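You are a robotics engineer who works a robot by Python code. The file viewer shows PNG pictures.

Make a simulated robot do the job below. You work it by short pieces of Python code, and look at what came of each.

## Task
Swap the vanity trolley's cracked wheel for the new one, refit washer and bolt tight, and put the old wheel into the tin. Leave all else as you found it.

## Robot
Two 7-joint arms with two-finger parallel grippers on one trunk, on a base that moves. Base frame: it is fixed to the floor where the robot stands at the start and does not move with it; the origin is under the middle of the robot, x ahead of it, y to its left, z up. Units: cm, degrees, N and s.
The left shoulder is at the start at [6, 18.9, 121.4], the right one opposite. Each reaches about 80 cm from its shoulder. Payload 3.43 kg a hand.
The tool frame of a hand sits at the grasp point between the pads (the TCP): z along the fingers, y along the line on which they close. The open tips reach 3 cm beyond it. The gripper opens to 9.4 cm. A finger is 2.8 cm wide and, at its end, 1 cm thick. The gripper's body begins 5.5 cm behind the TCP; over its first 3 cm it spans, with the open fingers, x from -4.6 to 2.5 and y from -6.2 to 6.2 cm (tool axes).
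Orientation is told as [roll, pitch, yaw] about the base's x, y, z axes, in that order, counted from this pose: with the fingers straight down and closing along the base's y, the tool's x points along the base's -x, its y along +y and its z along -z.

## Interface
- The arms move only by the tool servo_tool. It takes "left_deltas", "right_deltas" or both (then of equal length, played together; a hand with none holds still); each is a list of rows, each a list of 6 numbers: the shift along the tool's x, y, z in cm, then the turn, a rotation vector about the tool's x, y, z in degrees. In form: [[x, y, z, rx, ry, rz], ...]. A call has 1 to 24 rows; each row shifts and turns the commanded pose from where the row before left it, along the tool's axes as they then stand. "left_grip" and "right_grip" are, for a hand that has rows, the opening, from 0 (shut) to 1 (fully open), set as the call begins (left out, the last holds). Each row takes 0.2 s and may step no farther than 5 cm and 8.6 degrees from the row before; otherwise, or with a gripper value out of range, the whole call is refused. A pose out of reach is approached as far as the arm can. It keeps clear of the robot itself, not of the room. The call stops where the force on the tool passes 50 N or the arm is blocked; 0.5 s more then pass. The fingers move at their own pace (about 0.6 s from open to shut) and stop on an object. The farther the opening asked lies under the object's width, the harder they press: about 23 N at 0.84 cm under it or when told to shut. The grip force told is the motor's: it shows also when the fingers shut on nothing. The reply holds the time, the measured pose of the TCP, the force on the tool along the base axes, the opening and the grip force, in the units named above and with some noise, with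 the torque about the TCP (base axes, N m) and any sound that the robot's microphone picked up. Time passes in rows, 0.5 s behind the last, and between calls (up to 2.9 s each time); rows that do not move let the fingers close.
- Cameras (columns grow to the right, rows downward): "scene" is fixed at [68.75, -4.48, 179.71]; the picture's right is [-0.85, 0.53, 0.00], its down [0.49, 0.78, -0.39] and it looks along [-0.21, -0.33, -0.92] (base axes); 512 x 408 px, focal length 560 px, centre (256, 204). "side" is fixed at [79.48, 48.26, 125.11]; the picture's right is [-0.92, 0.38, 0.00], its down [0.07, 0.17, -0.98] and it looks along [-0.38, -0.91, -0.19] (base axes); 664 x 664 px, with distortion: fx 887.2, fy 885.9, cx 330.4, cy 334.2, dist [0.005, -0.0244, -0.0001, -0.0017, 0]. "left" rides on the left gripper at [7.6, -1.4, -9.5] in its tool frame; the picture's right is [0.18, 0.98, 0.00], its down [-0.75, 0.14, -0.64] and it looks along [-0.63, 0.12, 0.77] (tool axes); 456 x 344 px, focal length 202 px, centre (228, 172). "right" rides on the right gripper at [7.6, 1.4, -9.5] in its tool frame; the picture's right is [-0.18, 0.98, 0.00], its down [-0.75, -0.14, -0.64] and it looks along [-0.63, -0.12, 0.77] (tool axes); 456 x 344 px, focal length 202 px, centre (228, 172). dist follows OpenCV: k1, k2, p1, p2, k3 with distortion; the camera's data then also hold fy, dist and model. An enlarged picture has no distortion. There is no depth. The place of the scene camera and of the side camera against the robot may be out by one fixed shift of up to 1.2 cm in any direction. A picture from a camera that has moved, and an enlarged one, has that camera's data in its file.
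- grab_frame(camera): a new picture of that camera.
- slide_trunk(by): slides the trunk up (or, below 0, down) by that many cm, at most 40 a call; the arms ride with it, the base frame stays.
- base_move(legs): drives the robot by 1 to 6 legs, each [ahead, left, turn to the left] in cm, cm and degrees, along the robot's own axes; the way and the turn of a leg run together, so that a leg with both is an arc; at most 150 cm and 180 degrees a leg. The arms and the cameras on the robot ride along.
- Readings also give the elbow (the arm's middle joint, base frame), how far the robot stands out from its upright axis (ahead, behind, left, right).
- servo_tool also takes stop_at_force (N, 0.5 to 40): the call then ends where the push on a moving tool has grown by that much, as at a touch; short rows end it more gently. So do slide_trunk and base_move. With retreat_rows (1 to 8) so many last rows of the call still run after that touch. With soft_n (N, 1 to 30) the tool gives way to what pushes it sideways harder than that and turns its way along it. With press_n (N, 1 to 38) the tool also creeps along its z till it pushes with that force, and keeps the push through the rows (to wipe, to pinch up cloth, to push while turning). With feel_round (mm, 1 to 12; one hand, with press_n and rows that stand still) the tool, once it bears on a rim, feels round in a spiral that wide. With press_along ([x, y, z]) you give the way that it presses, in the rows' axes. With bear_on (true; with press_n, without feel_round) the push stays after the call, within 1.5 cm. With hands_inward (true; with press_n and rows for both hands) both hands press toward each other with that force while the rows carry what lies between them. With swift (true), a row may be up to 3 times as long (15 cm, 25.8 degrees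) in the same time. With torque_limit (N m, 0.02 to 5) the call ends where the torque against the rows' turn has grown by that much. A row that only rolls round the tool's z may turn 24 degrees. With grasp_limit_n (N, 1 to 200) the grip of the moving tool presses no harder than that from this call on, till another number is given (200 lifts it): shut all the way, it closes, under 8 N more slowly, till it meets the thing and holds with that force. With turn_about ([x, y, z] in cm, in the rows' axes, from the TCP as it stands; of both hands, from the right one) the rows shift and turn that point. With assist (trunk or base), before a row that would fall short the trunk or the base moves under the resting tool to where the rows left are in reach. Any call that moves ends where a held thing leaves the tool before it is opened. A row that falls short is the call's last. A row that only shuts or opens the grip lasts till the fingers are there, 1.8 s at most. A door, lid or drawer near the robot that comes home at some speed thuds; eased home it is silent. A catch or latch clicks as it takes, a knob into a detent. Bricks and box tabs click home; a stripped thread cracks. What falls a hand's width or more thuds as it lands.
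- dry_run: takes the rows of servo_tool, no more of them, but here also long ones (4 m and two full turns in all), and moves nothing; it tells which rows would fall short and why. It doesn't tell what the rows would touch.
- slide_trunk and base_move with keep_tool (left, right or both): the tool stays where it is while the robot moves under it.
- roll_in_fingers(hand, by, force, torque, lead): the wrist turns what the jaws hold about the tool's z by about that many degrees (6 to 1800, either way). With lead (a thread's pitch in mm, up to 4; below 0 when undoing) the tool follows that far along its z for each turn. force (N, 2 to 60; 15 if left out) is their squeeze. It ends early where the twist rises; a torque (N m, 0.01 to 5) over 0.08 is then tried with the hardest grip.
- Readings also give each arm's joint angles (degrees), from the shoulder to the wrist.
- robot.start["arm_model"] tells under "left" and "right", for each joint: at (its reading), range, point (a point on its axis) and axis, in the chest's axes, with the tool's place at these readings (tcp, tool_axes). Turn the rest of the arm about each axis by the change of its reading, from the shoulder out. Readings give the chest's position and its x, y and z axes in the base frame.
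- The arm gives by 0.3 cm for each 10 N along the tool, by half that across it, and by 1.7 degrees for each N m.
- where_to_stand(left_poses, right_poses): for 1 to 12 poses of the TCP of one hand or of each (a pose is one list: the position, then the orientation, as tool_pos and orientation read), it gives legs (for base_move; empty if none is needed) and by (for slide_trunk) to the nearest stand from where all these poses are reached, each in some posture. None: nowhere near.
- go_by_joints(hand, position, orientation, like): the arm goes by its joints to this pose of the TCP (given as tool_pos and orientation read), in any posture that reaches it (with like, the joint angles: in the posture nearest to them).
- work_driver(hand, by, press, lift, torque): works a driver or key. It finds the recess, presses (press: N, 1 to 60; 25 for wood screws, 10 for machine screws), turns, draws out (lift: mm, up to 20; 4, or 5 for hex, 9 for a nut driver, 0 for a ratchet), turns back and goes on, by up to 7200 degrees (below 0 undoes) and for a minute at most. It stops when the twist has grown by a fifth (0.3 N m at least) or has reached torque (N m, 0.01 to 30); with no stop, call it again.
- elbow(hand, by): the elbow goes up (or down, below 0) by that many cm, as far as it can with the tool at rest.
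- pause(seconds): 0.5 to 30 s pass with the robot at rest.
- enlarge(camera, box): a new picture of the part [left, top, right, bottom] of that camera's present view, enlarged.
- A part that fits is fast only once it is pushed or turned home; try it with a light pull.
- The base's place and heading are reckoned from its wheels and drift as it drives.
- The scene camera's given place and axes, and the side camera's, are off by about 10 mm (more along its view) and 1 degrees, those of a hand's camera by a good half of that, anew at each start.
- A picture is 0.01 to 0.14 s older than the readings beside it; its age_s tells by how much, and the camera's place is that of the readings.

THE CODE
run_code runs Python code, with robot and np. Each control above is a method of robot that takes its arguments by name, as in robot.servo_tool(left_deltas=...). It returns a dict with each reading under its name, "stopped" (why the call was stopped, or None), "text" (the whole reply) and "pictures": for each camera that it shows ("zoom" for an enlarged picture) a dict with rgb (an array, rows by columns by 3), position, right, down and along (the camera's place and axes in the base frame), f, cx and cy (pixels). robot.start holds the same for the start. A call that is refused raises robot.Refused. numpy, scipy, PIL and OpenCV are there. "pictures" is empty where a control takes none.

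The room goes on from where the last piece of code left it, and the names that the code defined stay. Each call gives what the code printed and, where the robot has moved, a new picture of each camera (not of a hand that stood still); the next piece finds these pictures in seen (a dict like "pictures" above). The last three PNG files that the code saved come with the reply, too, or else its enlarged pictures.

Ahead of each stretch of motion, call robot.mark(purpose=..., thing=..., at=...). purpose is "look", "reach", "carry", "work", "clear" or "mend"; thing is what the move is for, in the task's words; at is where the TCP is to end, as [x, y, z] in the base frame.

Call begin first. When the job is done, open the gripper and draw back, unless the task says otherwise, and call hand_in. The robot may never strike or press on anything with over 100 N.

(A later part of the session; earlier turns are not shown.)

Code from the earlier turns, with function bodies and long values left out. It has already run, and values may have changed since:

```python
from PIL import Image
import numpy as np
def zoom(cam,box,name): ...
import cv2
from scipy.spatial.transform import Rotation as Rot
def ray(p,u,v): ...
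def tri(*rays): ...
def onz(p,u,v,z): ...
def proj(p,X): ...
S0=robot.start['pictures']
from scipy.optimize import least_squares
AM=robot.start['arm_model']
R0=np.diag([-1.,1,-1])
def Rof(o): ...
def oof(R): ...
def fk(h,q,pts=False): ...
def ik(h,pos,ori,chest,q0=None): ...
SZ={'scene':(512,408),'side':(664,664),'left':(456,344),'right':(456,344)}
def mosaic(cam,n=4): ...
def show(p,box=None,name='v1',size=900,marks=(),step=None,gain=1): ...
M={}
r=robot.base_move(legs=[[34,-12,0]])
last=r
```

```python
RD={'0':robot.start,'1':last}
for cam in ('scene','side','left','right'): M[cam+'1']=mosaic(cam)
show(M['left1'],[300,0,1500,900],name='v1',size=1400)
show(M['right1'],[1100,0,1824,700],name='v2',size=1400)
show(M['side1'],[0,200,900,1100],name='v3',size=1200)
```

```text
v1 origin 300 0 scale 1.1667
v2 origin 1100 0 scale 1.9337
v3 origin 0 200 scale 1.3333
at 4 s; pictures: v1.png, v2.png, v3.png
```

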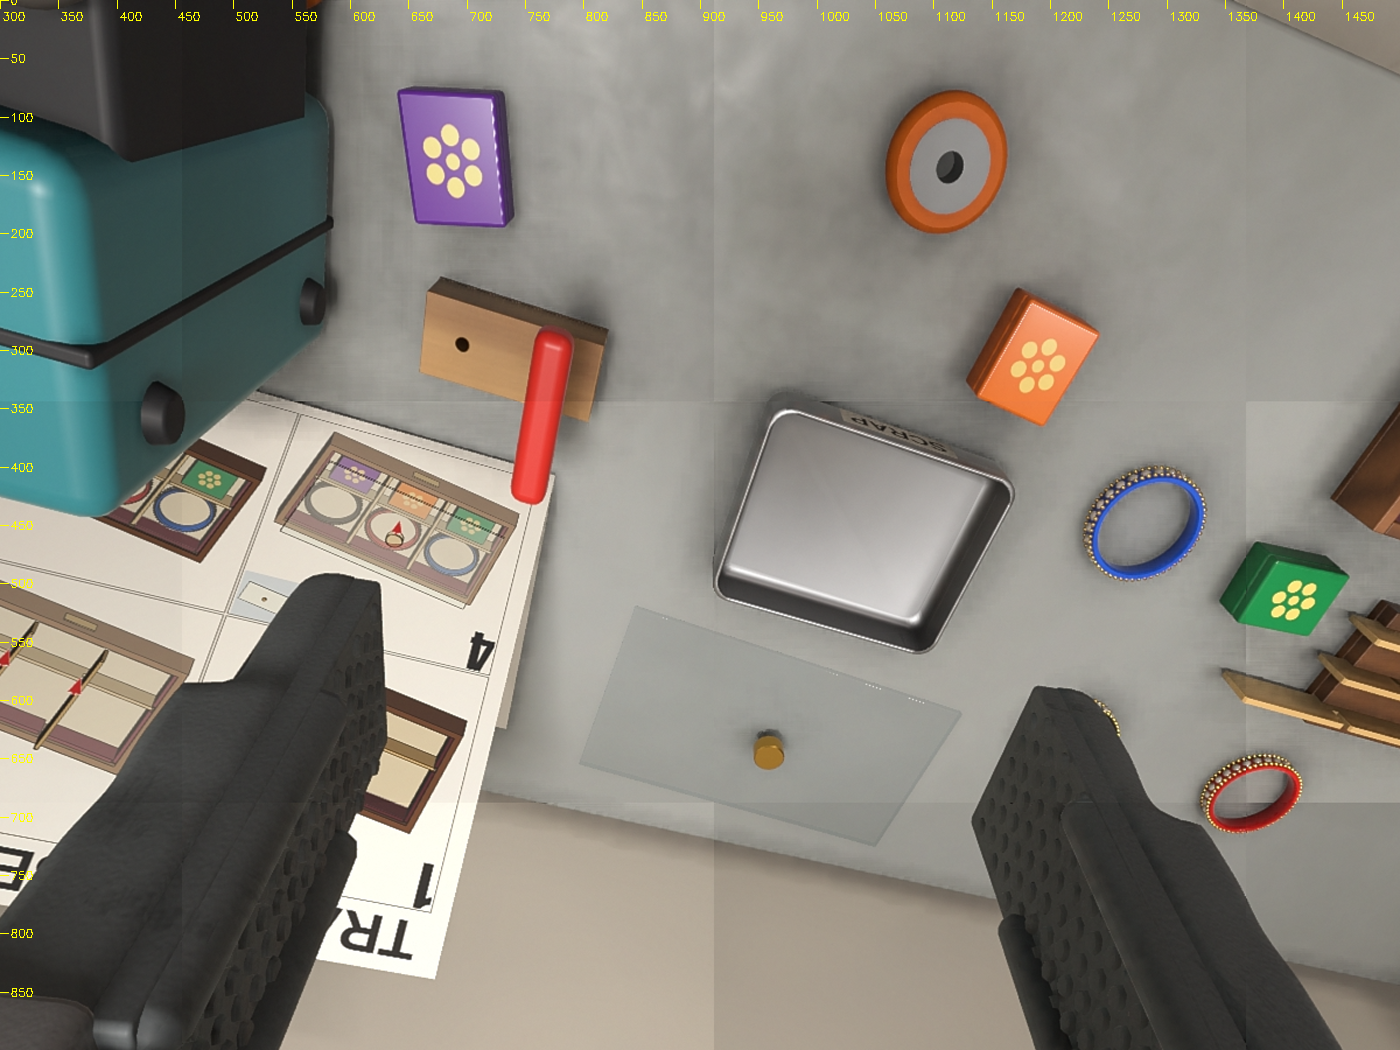

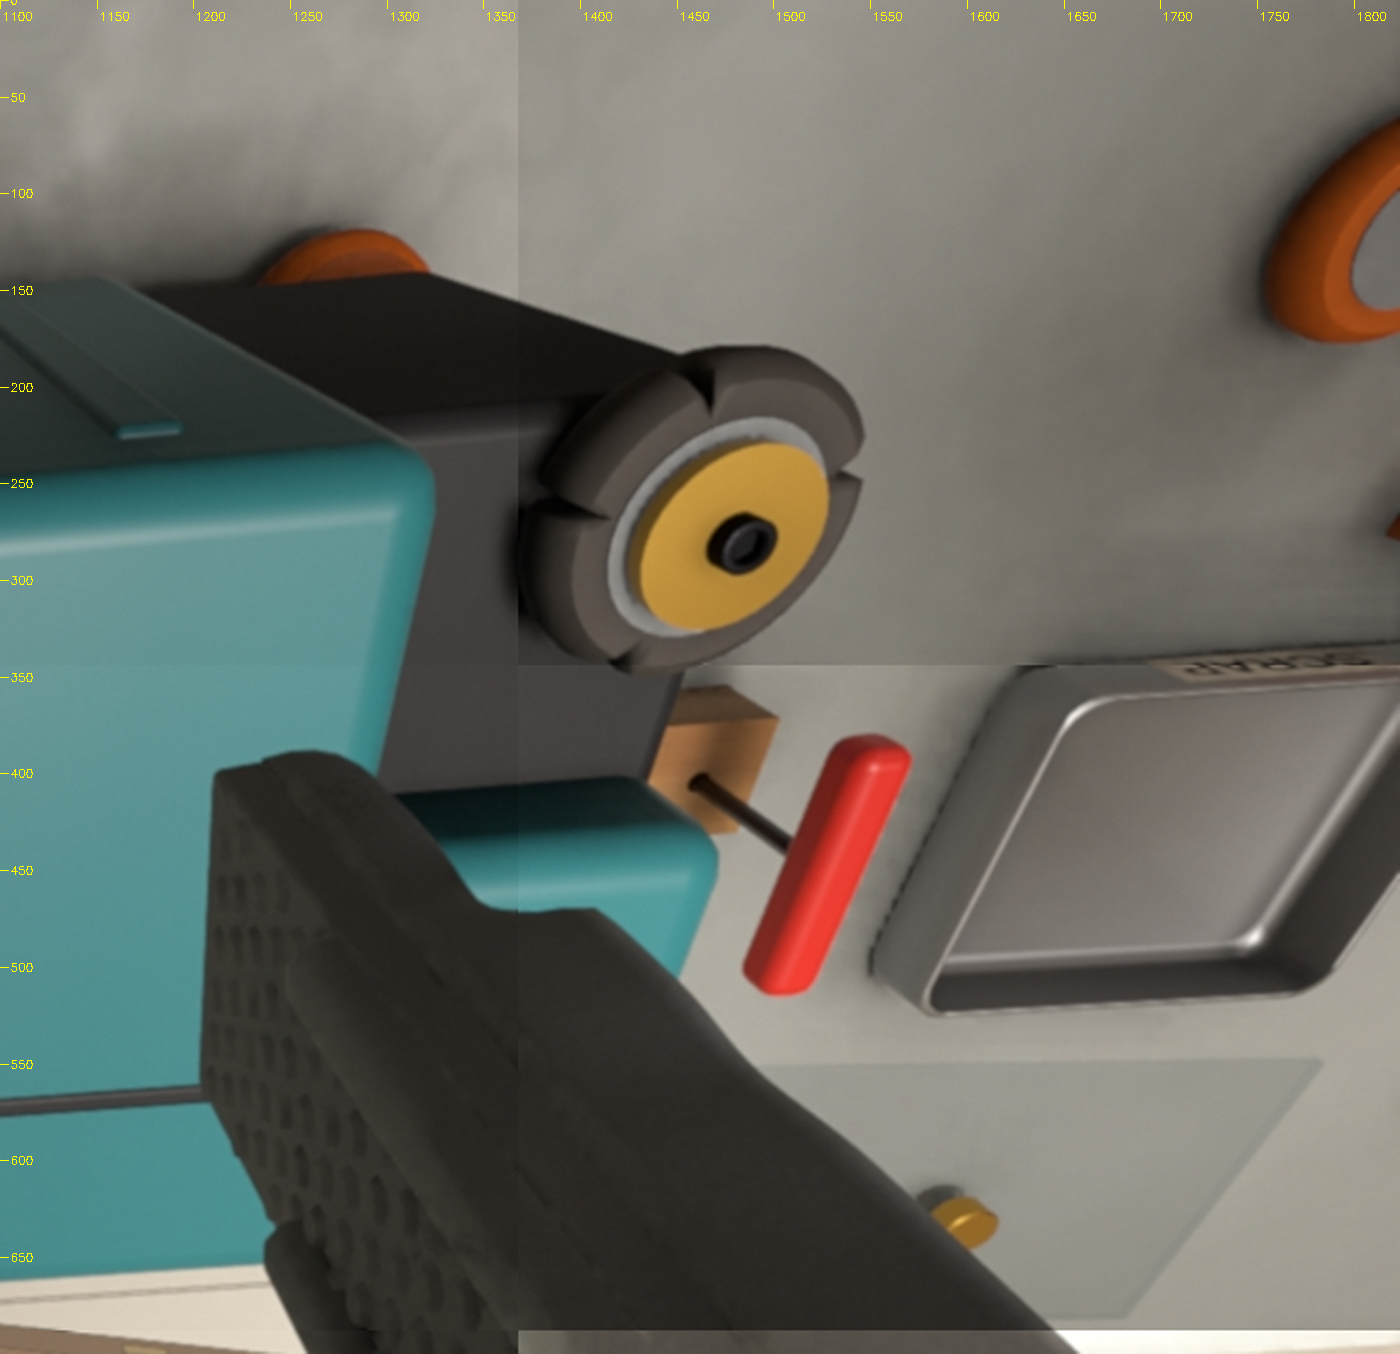

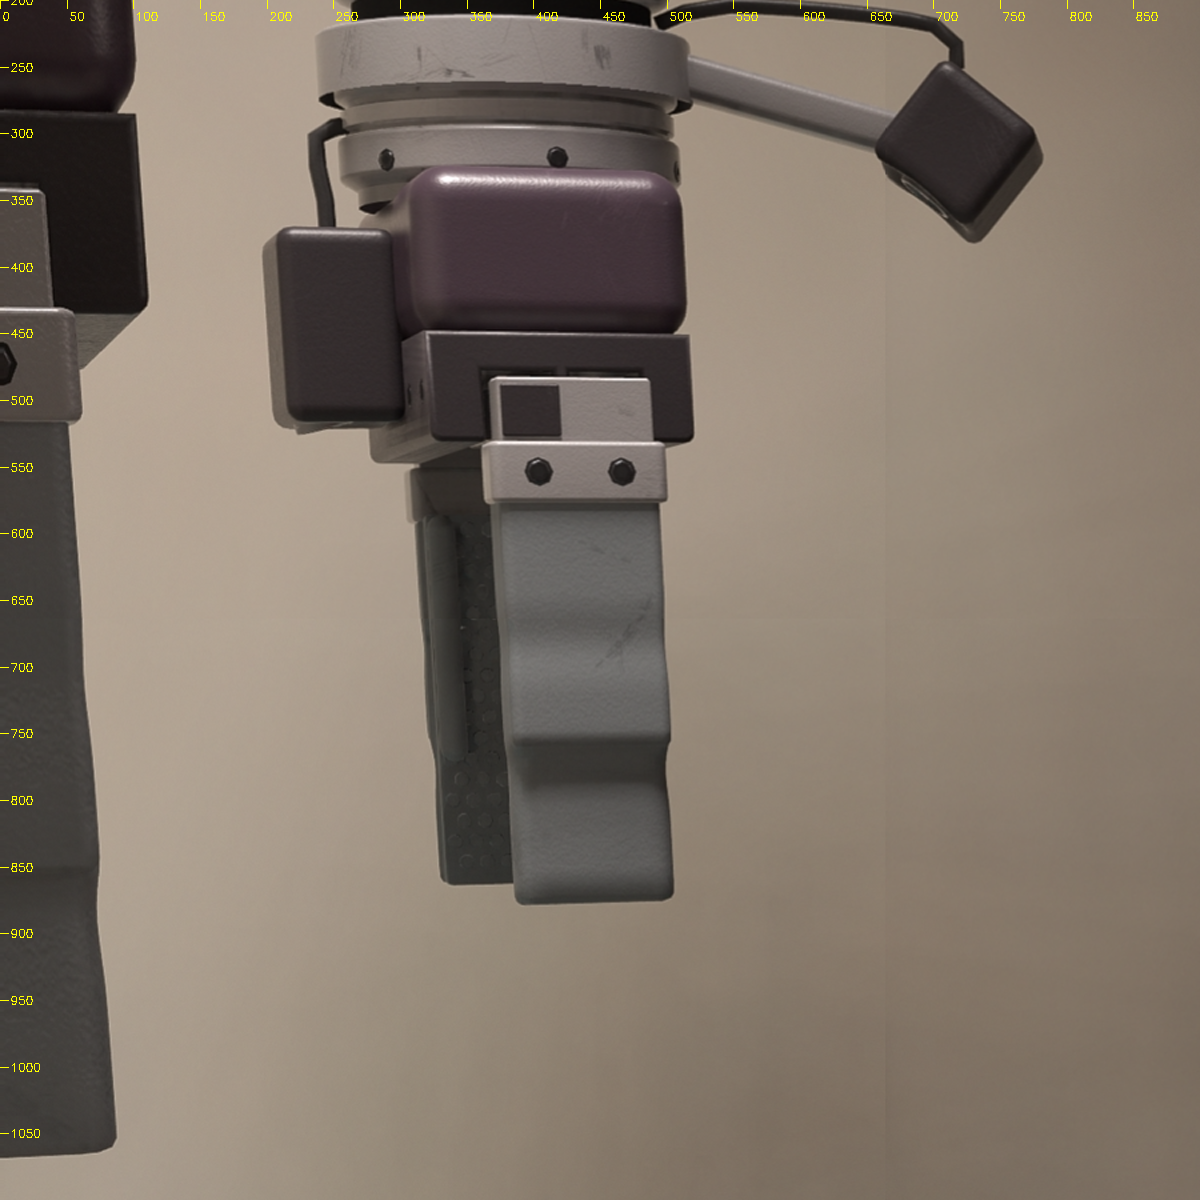

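```python
show(M['right1'],name='v1',size=1368,gain=1.6)
show(M['scene0'],[0,900,900,1632],name='v2',size=1350)
show(M['right0'],[500,500,1400,950],name='v3',size=1350,gain=1.5)
```

```text
v1 origin 0 0 scale 0.75
v2 origin 0 900 scale 1.5
v3 origin 500 500 scale 1.5
at 4 s; pictures: v1.png, v2.png, v3.png
```

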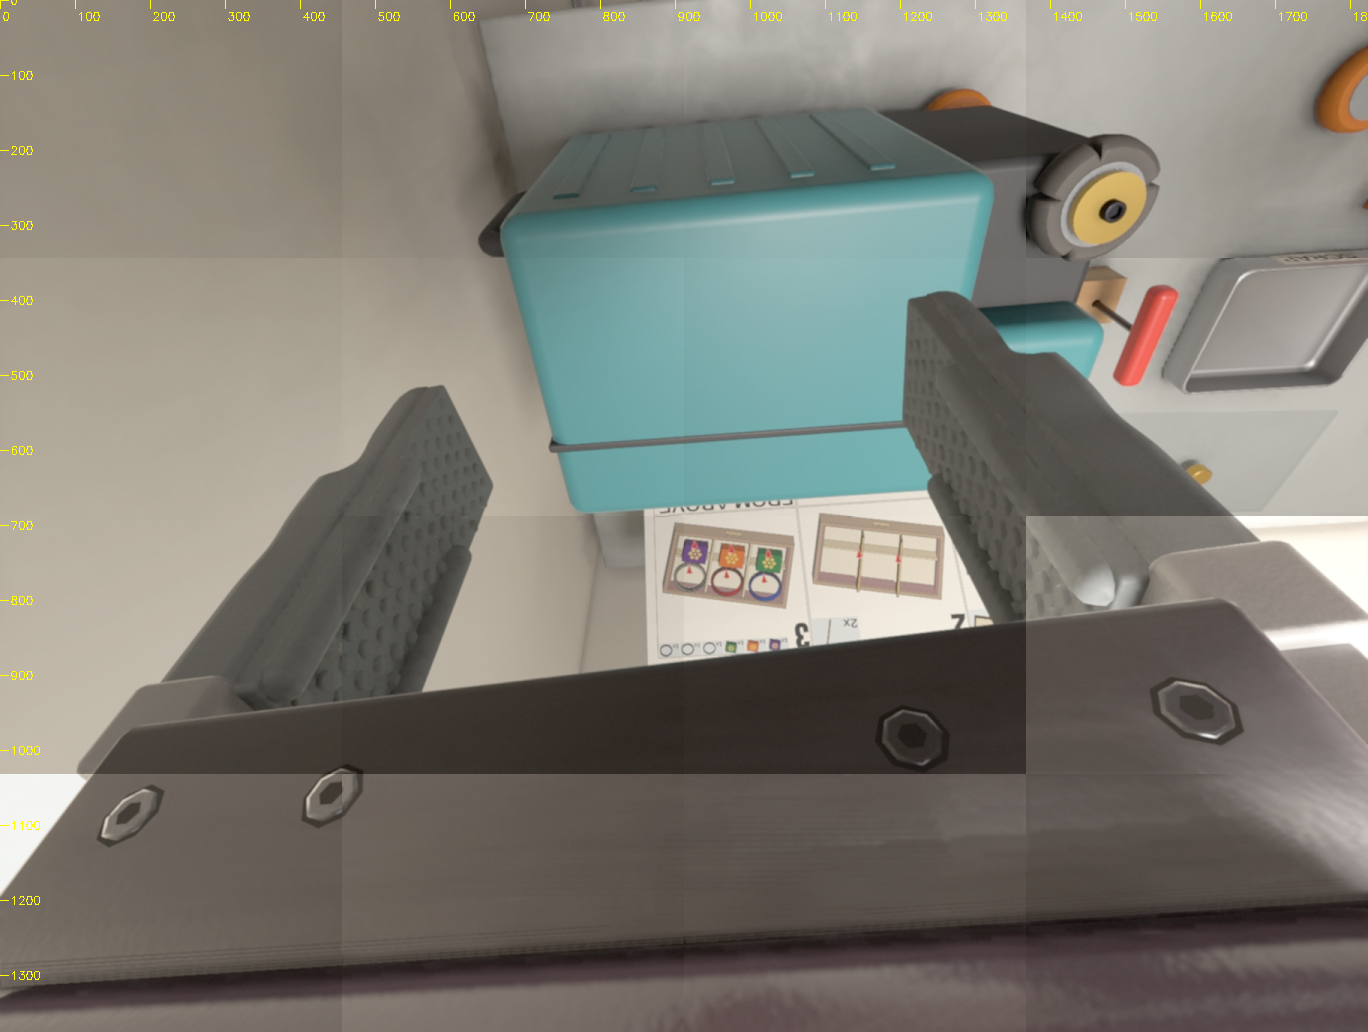

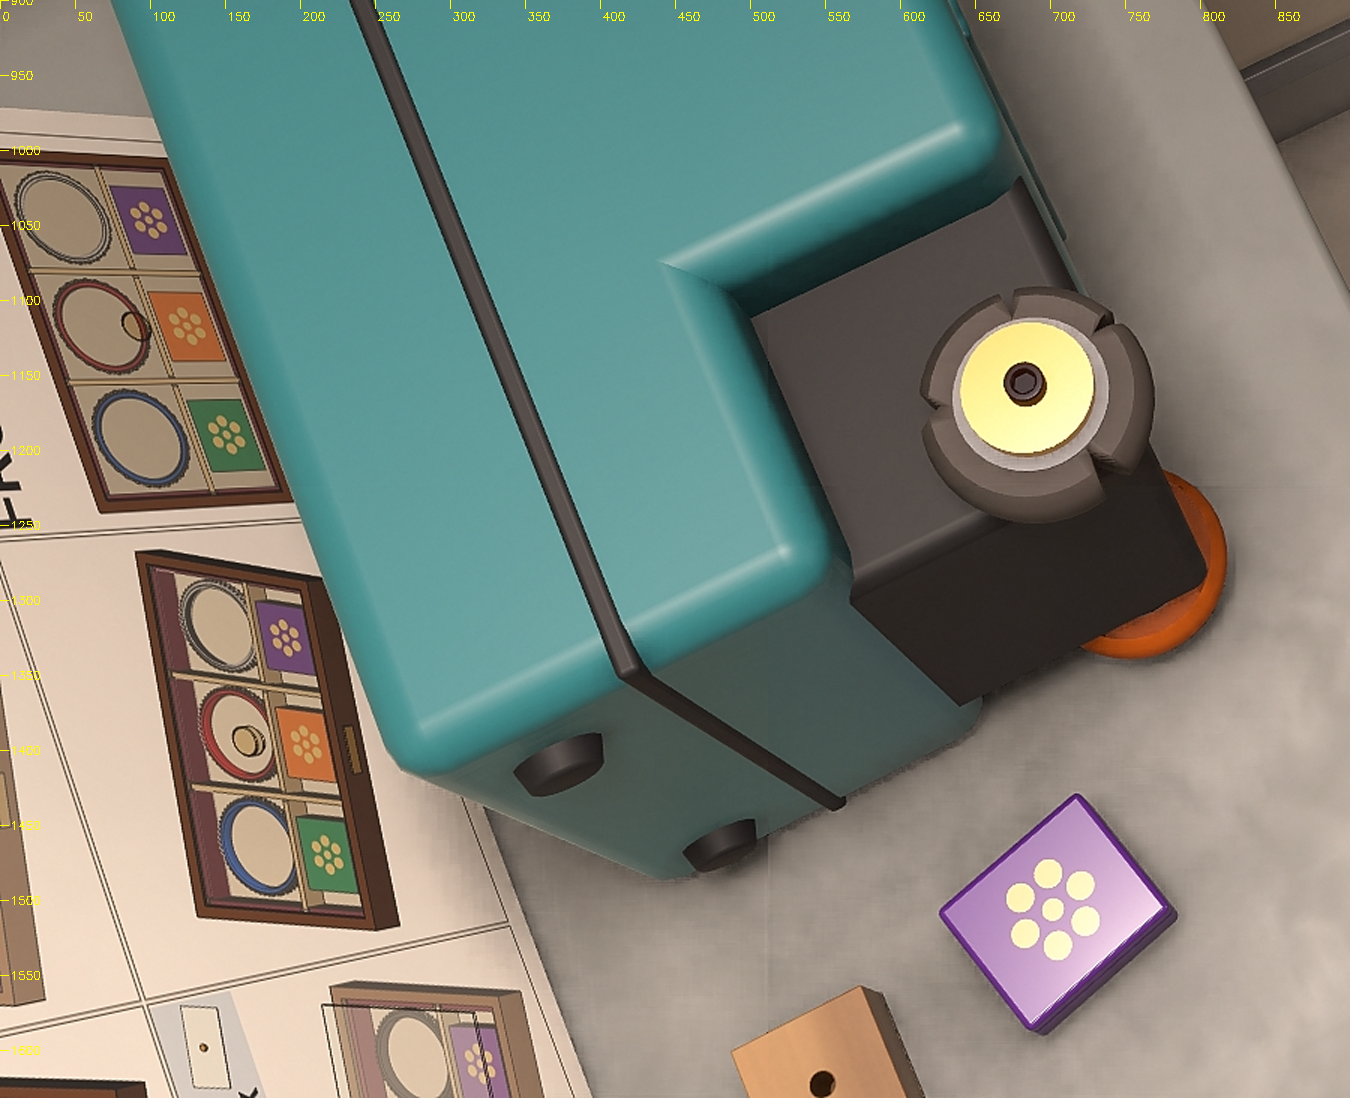

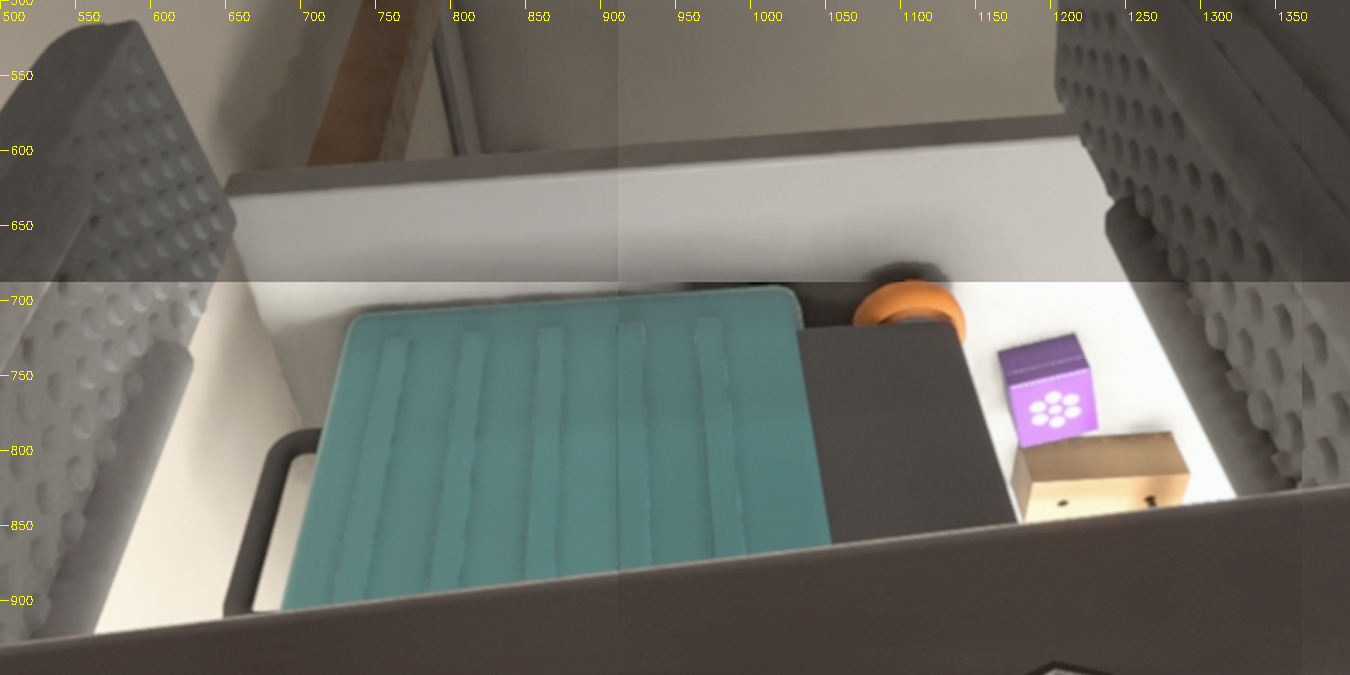

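```python
OBS={}
def add(img,**kw):
    for k,v in kw.items(): OBS[(img,k)]=np.array(v,float)
def sheet(keys,name='v1',half=16,zoomf=6,cols=7,gain=1.4,pred=None):
    tiles=[]
    for img,k in keys:
        u,v=OBS[(img,k)] if pred is None else pred[(img,k)];s=zoomf;n=2*half*s
        A=np.array([[s,0,n/2-0.5-s*(u-0.5)],[0,s,n/2-0.5-s*(v-0.5)]])
        c=cv2.warpAffine(M[img]['rgb'],A,(n,n),flags=cv2.INTER_CUBIC).astype(float)
        lo,hi=np.percentile(c,0.5),np.percentile(c,99.5);c=(255*np.clip((c-lo)/(hi-lo+1),0,1)**(1/gain)).astype(np.uint8).copy()
        h=n//2
        for a,b in (((h-14,h),(h-4,h)),((h+4,h),(h+14,h)),((h,h-14),(h,h-4)),((h,h+4),(h,h+14))): cv2.line(c,a,b,(0,255,0),1)
        cv2.putText(c,img+' '+k,(2,12),0,.42,(255,0,255),1);c[:,-1]=255;c[-1]=255
        tiles.append(c)
    while len(tiles)%cols: tiles.append(np.zeros_like(tiles[0]))
    Image.fromarray(np.vstack([np.hstack(tiles[i:i+cols]) for i in range(0,len(tiles),cols)])).save(name+'.png')
def U(o,s): return lambda x,y:(o[0]+x/s,o[1]+y/s)
# gripper features: L_/R_ + pad(x sign,y sign) ; bs(x sign, index) ; fs(x sign,y sign)
t=U((0,0),.7675)
add('left0',L_bs_p0=t(286,810),L_bs_p1=t(505,825),L_bs_p2=t(967,857),L_bs_p3=t(1134,868),
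    bolt=t(84.5,635),neww=t(632,508),oflow=t(695,578),gflow=t(858,660),knob=t(595.5,716.5),glassA=t(513,655),glassB=t(700,693),glassC=t(497.5,716),blkNL=t(475,569),blkFL=t(468,599))
t=U((300,0),1.1667)
add('left1',L_pad_pm=t(380,583),L_pad_mm=t(386,740),L_pad_pp=t(1034,688),L_pad_mp=t(972,821),
    pflow=t(452.5,161.5),hole=t(462,344.5),neww=t(950,167),oflow=t(1038,366),gflow=t(1293.5,601),knob=t(769,756),glassA=t(636,605),glassB=t(962,713),glassC=t(580,763),glassD=t(876,846),
    blkNR=t(428,291),blkFR=t(419,372),blkNL=t(606,343),blkFL=t(589,421),pdot=t(264,599),pp4=t(354,474),pg5=t(209,479),arrA=t(75,687))
t=U((0,0),.75)
add('right1',R_bs_p0=t(129,815),R_bs_p1=t(331,796),R_bs_p2=t(912,737),R_bs_p3=t(1197,709),R_pad_pm=t(443,386),R_pad_mm=t(493,486),tcorner=t(480,18),arrA=t(898,560))
t=U((1100,0),1.9337)
add('right1',R_pad_pp=t(215,773),R_pad_mp=t(201,1080),bolt=t(749,545),keyhole=t(698,781),blkNL=t(779,717),blkFL=t(736,831),knob=t(972,1226),glassB=t(1324,1058),glassD=t(1126,1317))
t=U((500,500),1.5)
add('right0',pflow=t(1055,409.5),hole=t(1062.5,503),keyhole=t(1149,499),blkNL=t(1190,473),blkNR=t(1032,482),tcorner=t(229,197))
t=U((0,900),1.5)
add('scene0',bolt=t(1023.5,382),pflow=t(1053,909),hole=t(822,1084),blkNR=t(861,986),blkFR=t(731,1051),pdot=t(204,1047),pp4=t(480,1063),pg5=t(327,855),tcorner=(656,612))
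add('side0',bolt=((55+321/8.3)*4,(435+171/8.3)*4),tcorner=(684,2212))
t=U((1500,700),1)
add('side0',L_pad_mm=t(540,699),L_pad_pm=t(672,686),L_fs_mp=t(1046,276),L_fs_pp=t(1132,272),L_bs_m2=t(762,155),L_bs_m3=t(840,160),
    R_pad_mm=t(126,396),R_pad_pm=t(210,391),R_fs_mp=t(352,127),R_fs_pp=t(403,125),R_bs_m2=t(214,63),R_bs_m3=t(247,64))
t=U((1250,0),2)
add('scene0',R_pad_mm=t(202,431),R_bs_m0=t(253,128),R_bs_m2=t(487,390),R_bs_m3=t(558,469),R_fs_mp=t(717,588),R_fs_pp=t(792,543))
t=U((0,200),4/3)
add('side1',R_fs_mp=t(539,471),R_fs_pp=t(622,471))
ks=list(OBS)
sheet(ks[:42],'v1');sheet(ks[42:],'v2')
show(M['scene1'],[50,50,650,600],name='v3',size=1200,gain=1.3)
```

```text
v3 origin 50 50 scale 2.0
at 4 s; pictures: v1.png, v2.png, v3.png
```

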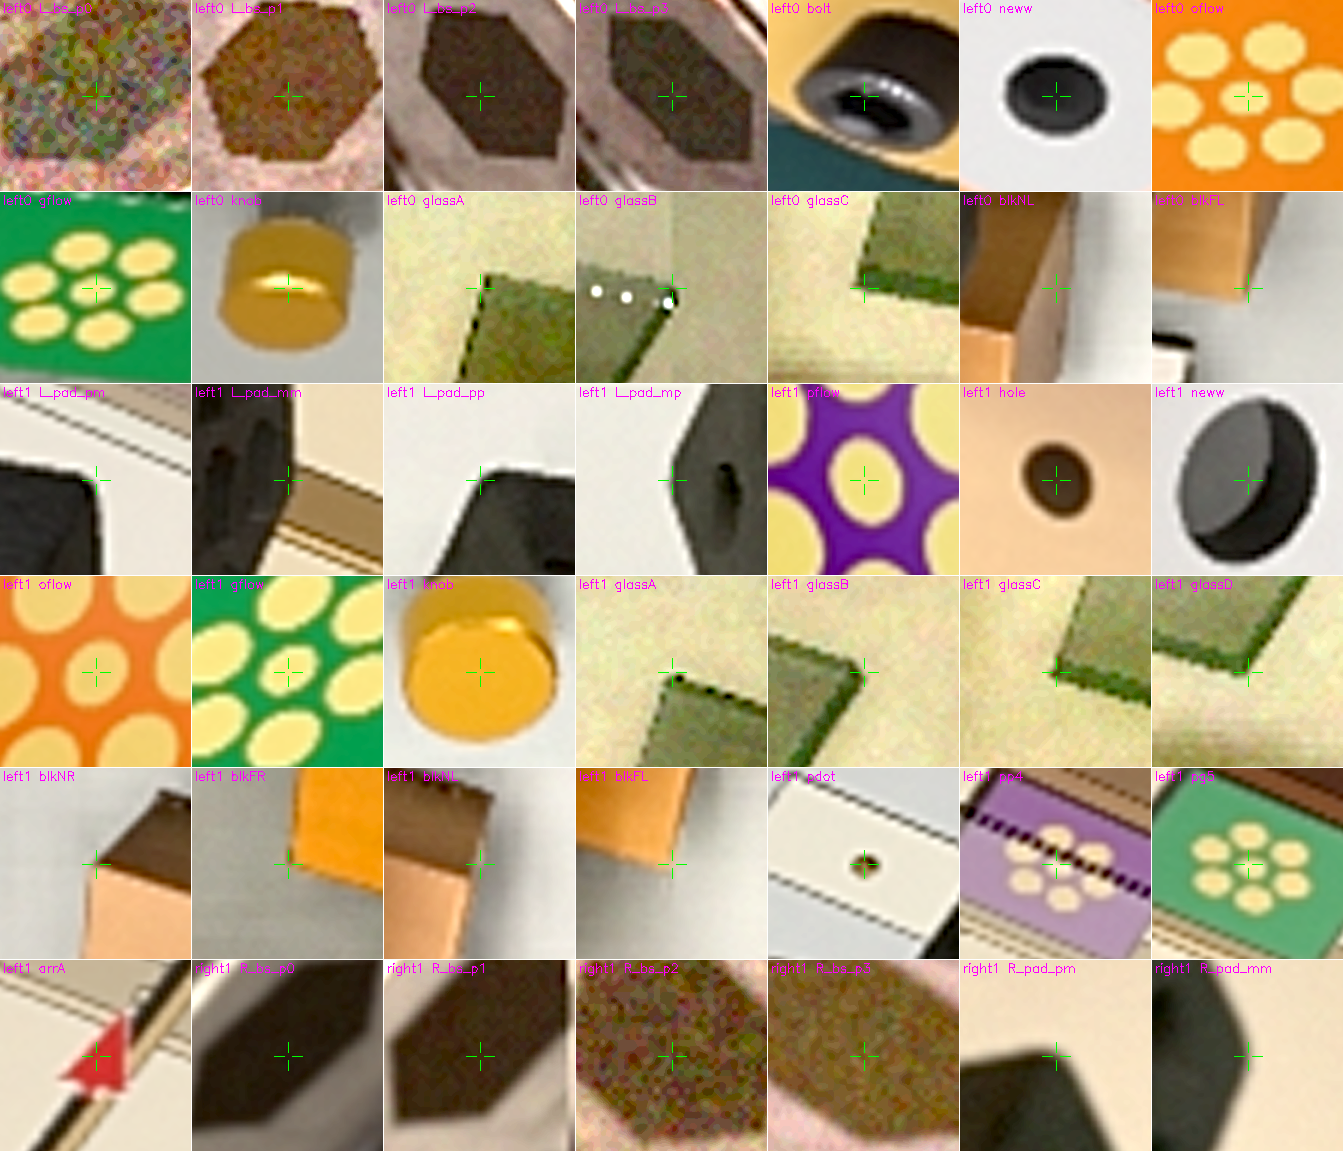

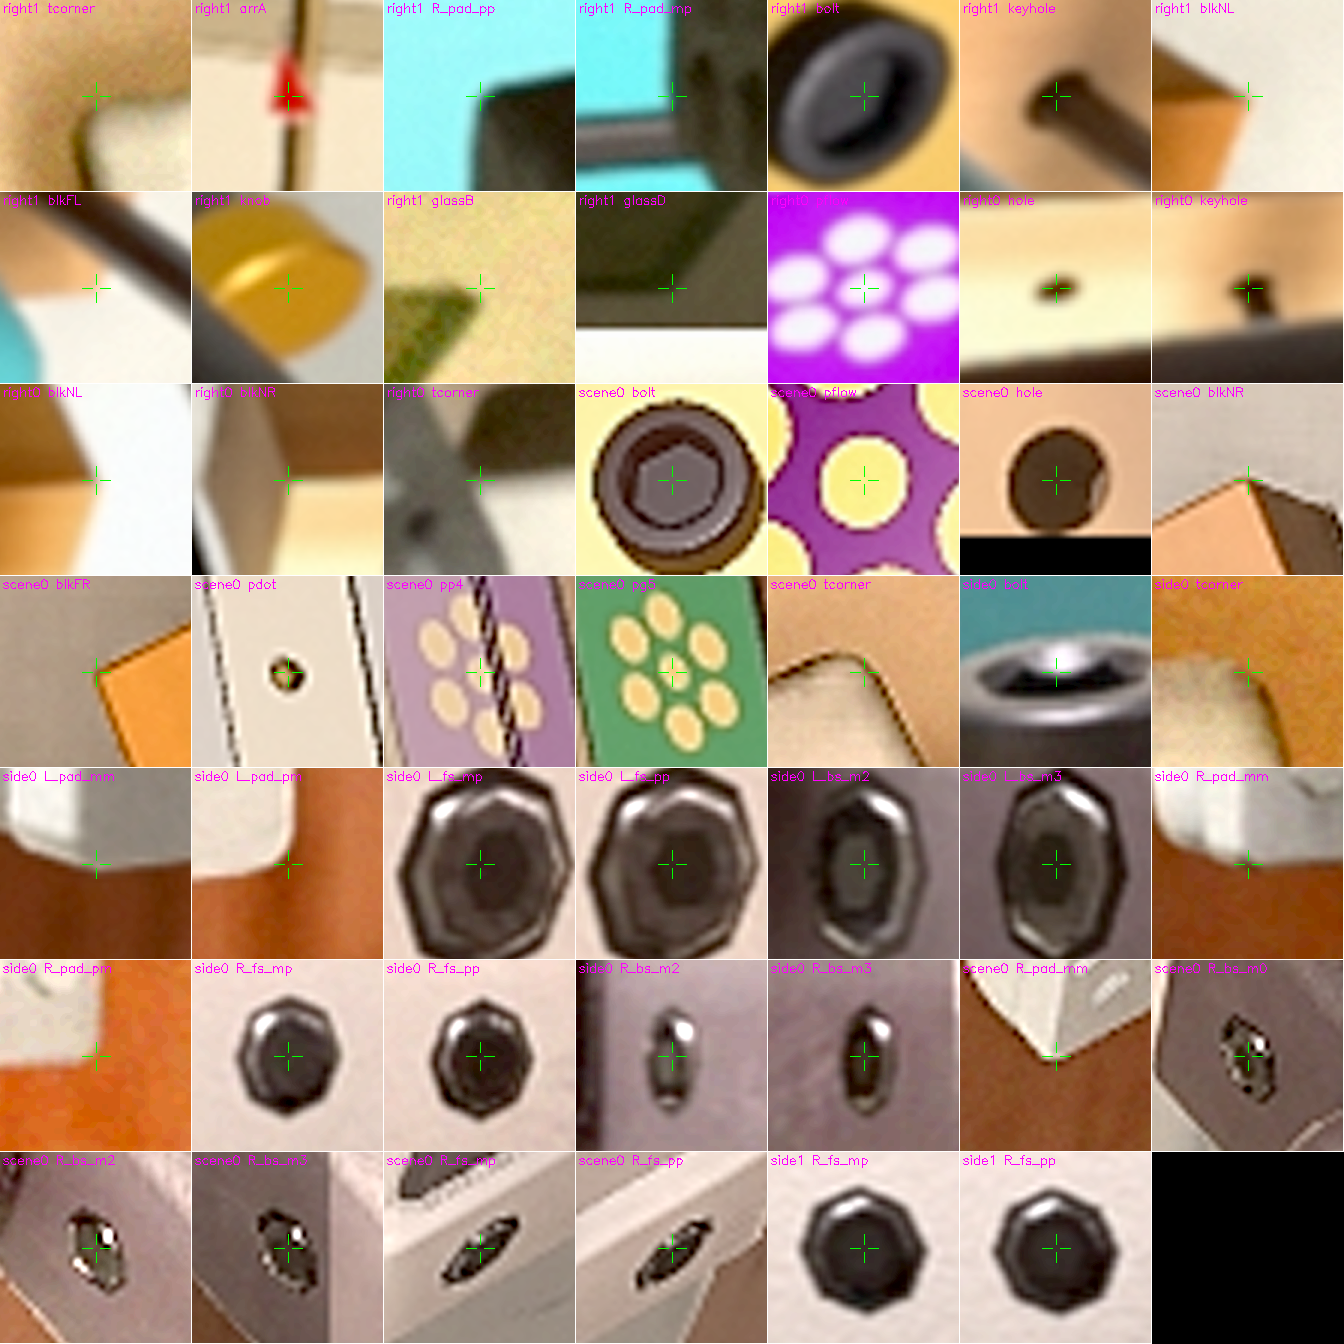

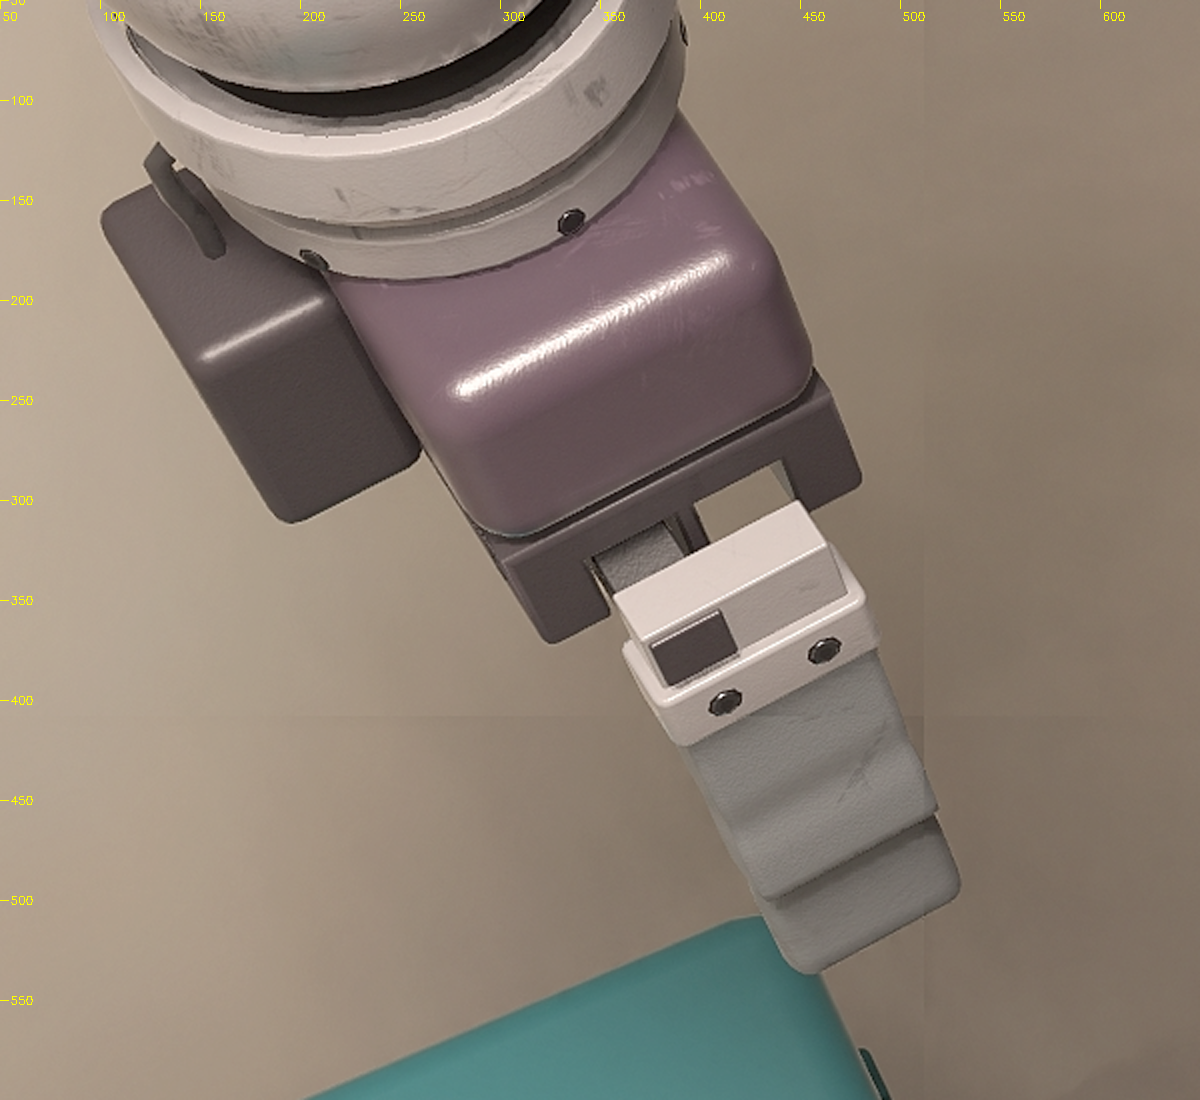

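```python
def nudge(img,k,dx,dy,s=6): OBS[(img,k)]=OBS[(img,k)]+np.array([dx,dy])/s
nudge('left0','L_bs_p0',-5,-5);nudge('left0','L_bs_p1',3,-10);nudge('left0','L_bs_p2',13,-10);nudge('left0','L_bs_p3',8,-12)
nudge('left0','bolt',10,15);nudge('left0','knob',-3,27);nudge('left0','glassA',4,-10);nudge('left0','blkNL',-43,42);nudge('left0','blkFL',-4,12);nudge('left0','oflow',-3,2);nudge('left0','gflow',-4,2)
nudge('left1','knob',0,8);nudge('left1','blkNL',-6,12);nudge('left1','blkNR',-5,3);nudge('left1','L_pad_pm',0,-6);nudge('left1','L_pad_pp',3,-9)
nudge('right1','R_bs_p0',-6,-14);nudge('right1','R_bs_p1',0,-20);nudge('right1','R_bs_p2',0,-7);nudge('right1','R_bs_p3',0,-8);nudge('right1','tcorner',-12,12);nudge('right1','knob',4,12);nudge('right1','keyhole',3,5);nudge('right1','R_pad_mp',0,30)
nudge('scene0','tcorner',-8,-22);nudge('side0','tcorner',5,-10);nudge('side0','bolt',4,0);nudge('side0','L_fs_mp',12,5);nudge('side0','L_fs_pp',8,3)
t=U((50,50),2);add('scene1',R_fs_mp=t(725,702),R_fs_pp=t(824,651))
for s in '01':
    for h in ('left','right'):
        R=Rof(RD[s][h+'_orientation']);p=M[h+s]
        print(s,h,R.T@(p['position']-RD[s][h+'_tool_pos']),np.round(R.T@p['right'],4).tolist(),np.round(R.T@p['along'],4).tolist())
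for i in range(3):
    g=robot.grab_frame(camera='left');print(g.keys(),g['text'][:300],g['pictures']['left']['position'])
```

```text
0 left [ 7.84 -1.4  -9.51] [0.1823, 0.9832, 0.001] [-0.6323, 0.1165, 0.7659]
0 right [ 7.8   1.37 -9.46] [-0.1835, 0.983, -0.0011] [-0.6321, -0.1171, 0.766]
1 left [ 7.7  -1.39 -9.57] [0.1849, 0.9827, -0.0011] [-0.6308, 0.1196, 0.7667]
1 right [ 7.52  1.37 -9.33] [-0.1836, 0.9829, -0.0015] [-0.631, -0.1167, 0.767]
dict_keys(['stopped', 'text', 'taken', 'pictures']) taken [ 70.08  -8.45 132.44]
dict_keys(['stopped', 'text', 'taken', 'pictures']) taken [ 70.08  -8.45 132.44]
dict_keys(['stopped', 'text', 'taken', 'pictures']) taken [ 70.08  -8.45 132.44]
at 4 s; pictures: none, as the robot has not moved
```

```python
def camR(p):
    A=np.c_[p['right'],p['down'],p['along']];u,_,vt=np.linalg.svd(A);return u@vt
def nomR(s):
    al=np.array([-.6315,s*.1175,.7664]);al/=np.linalg.norm(al);rt=np.array([s*.1175,.6315,0]);rt/=np.linalg.norm(rt)
    return np.c_[rt,np.cross(al,rt),al]
NOM={'left':(np.array([7.6,-1.41,-9.5]),nomR(1)),'right':(np.array([7.6,1.41,-9.5]),nomR(-1))}
def toolfrom(p,h):
    R=camR(p)@NOM[h][1].T;return np.array(p['position'])-R@NOM[h][0],R
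def tool(h):
    return toolfrom(robot.grab_frame(camera=h)['pictures'][h],h)
TP={};GW={}
for s in '01':
    for h in ('left','right'):
        TP[(s,h)]=toolfrom(M[h+s],h);GW[(s,h)]=9.4;print(s,h,TP[(s,h)][0],oof(TP[(s,h)][1]))
def split(img):
    for c in SZ:
        if img.startswith(c): return c,img[len(c):].split('.')[0]
G0=dict(px=(1.4,.08),py=(0,.05),pz=(3,.05),bx=(2.5,.3),ba=(2.7,1),bb=(4.5,1),bz=(-6.5,1),fx=(.8,.3),fy=(1.5,.5),fz=(-5,1))
def gpoint(k,g,w):
    _,kind,c=k.split('_');sx=1 if c[0]=='p' else -1
    if kind=='bs': return np.array([sx*g['bx'],[-g['bb'],-g['ba'],g['ba'],g['bb']][int(c[1])],g['bz']])
    sy=1 if c[1]=='p' else -1
    if kind=='pad': return np.array([sx*g['px'],sy*(w/2+g['py']),g['pz']])
    if kind=='fs': return np.array([sx*g['fx'],sy*(w/2+g['fy']),g['fz']])
rv=lambda v:Rot.from_rotvec(np.radians(v)).as_matrix()
PAR={};SIG={}
def tpose(P,s,h):
    p,R=TP[(s,h)];d=P.get(('tp',s,h),np.zeros(6));p=p+d[:3];R=rv(d[3:])@R
    if s=='0':
        d=P['drift'];Q=rv([0,0,d[2]]);p=Q@p+[d[0],d[1],0];R=Q@R
    return p,R
def cpose(P,c,s=None,tp=None):
    d=P[('cam',c)]
    if c in NOM:
        p,R=tpose(P,s,c) if tp is None else tp
        return p+R@(NOM[c][0]+d[:3]),R@NOM[c][1]@rv(d[3:6])
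    return S0[c]['position']+d[:3],camR(S0[c])@rv(d[3:6])
def fixed(p,c=None,s=None,tp=None):
    c=c or p['cam']
    if c in NOM and s is None and tp is None: tp=toolfrom(p,c)
    o,R=cpose(PAR,c,s,tp);q=dict(p);q.update(position=o,right=R[:,0],down=R[:,1],along=R[:,2],f=p['f']*(1+PAR[('cam',c)][6]/100));q.pop('fy',None);return q
def C(img): c,s=split(img);return fixed(M[img],c,s)
def wpoint(P,k,s):
    if k[:2] in('L_','R_'):
        h='left' if k[0]=='L' else 'right';p,R=tpose(P,s,h);return p+R@gpoint(k,dict(zip(G0,P['g'])),GW[(s,h)])
    if k[:2] in('l_','r_'):
        h='left' if k[0]=='l' else 'right';p,R=tpose(P,s,h);return p+R@P[('pt',k)]
    return P[('pt',k)]
def pix(P,img,k):
    c,s=split(img);o,R=cpose(P,c,s);d=R.T@(wpoint(P,k,s)-o);m=M[img];f=m['f']*(1+P[('cam',c)][6]/100)
    return np.array([m['cx']+f*d[0]/d[2],m['cy']+f*d[1]/d[2]])
def BA(verbose=True,thr=2.0):
    pri={'drift':(np.zeros(3),np.array([1,1,1.])),'g':(np.array([v[0] for v in G0.values()]),np.array([v[1] for v in G0.values()]))}
    for c in SZ: pri[('cam',c)]=(np.zeros(7),np.array([.5]*3+[.6]*3+[.5]) if c in NOM else np.array([1.3]*3+[1.]*3+[.5]))
    used=set()
    for (img,k) in OBS:
        c,s=split(img)
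        if c in NOM: used.add((s,c))
        if k[:2] in('L_','R_','l_','r_'): used.add((s,'left' if k[0] in 'Ll' else 'right'))
    for (s,h) in sorted(used): pri[('tp',s,h)]=(np.zeros(6),np.array([.04]*3+[.06]*3))
    for k,v in pri.items(): PAR.setdefault(k,v[0].copy())
    names=sorted({k for _,k in OBS if k[:2] not in('L_','R_')})
    for k in names:
        if ('pt',k) not in PAR:
            rs=[]
            for (i,kk),uv in OBS.items():
                if kk==k:
                    o,d=ray(C(i),*uv)
                    if k[:2] in('l_','r_'):
                        p,R=tpose(PAR,split(i)[1],'left' if k[0]=='l' else 'right');o,d=R.T@(o-p),R.T@d
                    rs.append((o,d))
            PAR[('pt',k)]=tri(*rs)[0]
    keys=list(pri)+[('pt',k) for k in names];ix=np.cumsum([0]+[len(PAR[k]) for k in keys])
    un=lambda x:{k:x[ix[i]:ix[i+1]] for i,k in enumerate(keys)}
    def sg(img,k): return SIG.get((img,k),2.5 if ('pad' in k or k=='tcorner') else 1.0)
    def f(x):
        P=un(x);return np.concatenate([(pix(P,i,k)-uv)/sg(i,k) for (i,k),uv in OBS.items()]+[(P[k]-v[0])/v[1] for k,v in pri.items()])
    s=least_squares(f,np.concatenate([PAR[k] for k in keys]),loss='soft_l1',f_scale=2,max_nfev=15,xtol=1e-6,ftol=1e-4);PAR.update(un(s.x))
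    sd=un(np.sqrt(np.diag(np.linalg.pinv(s.jac.T@s.jac))))
    print('cost',s.cost,'n',len(OBS))
    for k in keys:
        if k[0]!='tp' and (verbose is True or (verbose and (k in verbose or k[1] in verbose))): print(k,PAR[k],'+-',sd[k])
    for (i,k),uv in OBS.items():
        e=pix(PAR,i,k)-uv
        if np.linalg.norm(e)>thr: print('  res',i,k,e)
BA()
```

```text
0 left [ 43.63   4.72 115.88] [ 0.05  0.15 -0.04]
0 right [ 30.95 -34.8  116.41] [-0.04  0.05 -0.03]
1 left [ 77.64  -6.95 122.93] [0.16 0.14 0.52]
1 right [ 65.41 -46.55 123.34] [0.19 0.13 0.36]
cost 1290.3965164170902 n 92
drift [ 0.32 -0.36 -0.04] +- [0.28 0.44 0.28]
g [ 1.4   0.25  2.85  2.55  2.3   4.2  -6.79  0.75  1.3  -5.21] +- [0.03 0.05 0.12 0.06 0.03 0.06 0.14 0.01 0.08 0.13]
('cam', 'scene') [ 0.27  0.38 -0.24 -0.58 -0.03  0.09  0.03] +- [0.47 0.5  0.48 0.32 0.3  0.3  0.47]
('cam', 'side') [-0.29  0.29  0.15  0.37  0.32  0.22 -0.12] +- [0.58 0.49 0.32 0.19 0.32 0.15 0.46]
('cam', 'left') [ 0.86 -0.17  0.05 -0.01  0.21  0.04 -0.01] +- [0.1  0.04 0.15 0.25 0.19 0.21 0.41]
('cam', 'right') [-0.75  0.04  0.35 -0.27  0.04  0.1   0.04] +- [0.08 0.04 0.15 0.21 0.16 0.18 0.4 ]
('pt', 'arrA') [ 99.01 -33.11  94.3 ] +- [0.44 0.21 0.63]
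('pt', 'blkFL') [ 86.49 -11.67  80.84] +- [0.25 0.18 0.41]
('pt', 'blkFR') [ 82.98 -18.83  91.89] +- [0.86 0.76 4.07]
('pt', 'blkNL') [ 82.72 -11.08  79.98] +- [0.26 0.25 0.45]
('pt', 'blkNR') [ 81.62 -20.44  79.64] +- [0.25 0.18 0.45]
('pt', 'bolt') [ 69.26 -26.74 101.46] +- [0.15 0.17 0.28]
('pt', 'gflow') [90.53 32.52 79.24] +- [0.84 0.66 0.83]
('pt', 'glassA') [99.9  -7.87 76.77] +- [0.89 0.25 0.86]
('pt', 'glassB') [101.92  15.66  78.25] +- [0.43 0.4  0.58]
('pt', 'glassC') [113.36 -10.08  77.09] +- [1.04 0.26 0.86]
('pt', 'glassD') [114.79  13.37  78.7 ] +- [0.66 0.5  0.77]
('pt', 'hole') [ 83.7  -18.66  79.82] +- [0.26 0.18 0.46]
('pt', 'keyhole') [ 84.02 -12.72  79.38] +- [1.82 1.31 1.87]
('pt', 'knob') [106.55   2.91  80.59] +- [0.44 0.3  0.55]
('pt', 'neww') [73.14  3.7  78.48] +- [0.5  0.27 0.66]
('pt', 'oflow') [80.58 11.17 79.29] +- [0.6  0.33 0.69]
('pt', 'pdot') [ 93.58 -25.37  93.68] +- [0.63 0.49 1.73]
('pt', 'pflow') [ 76.   -19.38  79.25] +- [0.24 0.17 0.46]
('pt', 'pg5') [ 90.6  -29.44  88.28] +- [0.48 0.4  1.36]
('pt', 'pp4') [ 89.05 -22.51  88.94] +- [0.79 0.63 2.76]
('pt', 'tcorner') [ 56.06 -60.7   75.28] +- [0.27 0.47 0.66]
  res left0 L_bs_p0 [ -3.3  -15.01]
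  res left0 L_bs_p1 [ -2.56 -10.29]
  res left0 L_bs_p2 [ 0.74 -2.51]
  res left0 L_bs_p3 [4.6  1.47]
  res left0 bolt [  3.36 -10.19]
  res left0 neww [2.1  2.21]
  res left0 oflow [1.38 1.79]
  res left0 knob [-0.02  2.13]
  res left0 glassA [2.45 2.58]
  res left0 glassB [-0.17  2.75]
  res left0 glassC [1.23 2.01]
  res left0 blkNL [ 8.36 -3.86]
  res left0 blkFL [2.54 2.21]
  res left1 L_pad_pm [7.48 6.4 ]
  res left1 L_pad_mm [7.26 3.69]
  res left1 L_pad_pp [4.51 7.85]
  res left1 L_pad_mp [2.77 5.75]
  res left1 pflow [  1.31 -13.84]
  res left1 hole [  1.24 -13.13]
  res left1 neww [-4.22 14.69]
  res left1 oflow [-4.84 12.04]
  res left1 gflow [-6.34  8.65]
  res left1 knob [ 2.41 -3.79]
  res left1 glassA [-2.84  8.05]
  res left1 glassB [ 2.36 -4.36]
  res left1 glassC [-1.68  6.57]
  res left1 glassD [ 1.62 -2.6 ]
  res left1 blkNR [  1.42 -13.37]
  res left1 blkFR [-15.76  11.08]
  res left1 blkNL [ 6.88 -4.41]
  res left1 blkFL [ 2.47 -2.85]
  res left1 pdot [-13.81   7.81]
  res left1 pp4 [-13.46   8.69]
  res left1 pg5 [-13.18   3.59]
  res left1 arrA [10.38  0.46]
  res right1 R_bs_p0 [ 1.24 -7.34]
  res right1 R_bs_p1 [ 0.9  -7.16]
  res right1 R_bs_p2 [-9.15 -4.71]
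  res right1 R_bs_p3 [-15.39  -3.4 ]
  res right1 R_pad_pm [0.85 7.37]
  res right1 R_pad_mm [-0.82  5.34]
  res right1 tcorner [-19.19 -10.03]
  res right1 arrA [0.48 4.05]
  res right1 R_pad_pp [-6.71 13.92]
  res right1 R_pad_mp [-6.93  6.15]
  res right1 bolt [-9.5  -2.23]
  res right1 keyhole [  1.24 -13.71]
  res right1 blkNL [-2.93 -0.84]
  res right1 blkFL [0.96 3.26]
  res right1 knob [1.64 1.49]
  res right1 glassD [2.99 0.64]
  res right0 pflow [-1.94 -3.2 ]
  res right0 keyhole [ 9.96 -8.99]
  res right0 blkNL [6.38 1.74]
  res right0 blkNR [-0.67 -2.22]
  res right0 tcorner [-8.26 -7.63]
  res scene0 bolt [-1.85  2.56]
  res scene0 pflow [-2.94  0.38]
  res scene0 hole [-3.35 -0.38]
  res scene0 blkNR [-4.36 -0.46]
  res scene0 blkFR [ 7.47 -9.35]
  res scene0 pdot [ 4.18 -6.87]
  res scene0 pp4 [ 5.82 -9.44]
  res scene0 pg5 [ 0.65 -5.46]
  res scene0 tcorner [ 5.57 -3.41]
  res side0 bolt [15.8  -9.88]
  res side0 tcorner [ 0.09 18.88]
  res side0 L_pad_mm [-7.33 15.85]
  res side0 L_pad_pm [-1.31 15.12]
  res side0 L_bs_m2 [10.94 -0.69]
  res side0 L_bs_m3 [19.85 -0.65]
  res side0 R_pad_mm [-6.98  5.31]
  res side0 R_pad_pm [-4.09  5.65]
  res side0 R_fs_mp [-4.9   0.82]
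  res side0 R_fs_pp [-4.83  1.73]
  res side0 R_bs_m3 [ 3.19 -0.17]
  res scene0 R_pad_mm [-0.35  3.16]
  res scene0 R_bs_m0 [-1.15 -4.59]
  res scene0 R_bs_m2 [5.59 8.06]
  res scene0 R_bs_m3 [ 7.76 12.29]
  res side1 R_fs_mp [-16.03  -1.93]
  res side1 R_fs_pp [-15.22  -1.13]
  res scene1 R_fs_mp [-20.64  10.85]
  res scene1 R_fs_pp [-19.59  10.58]
at 4 s; pictures: none, as the robot has not moved
```

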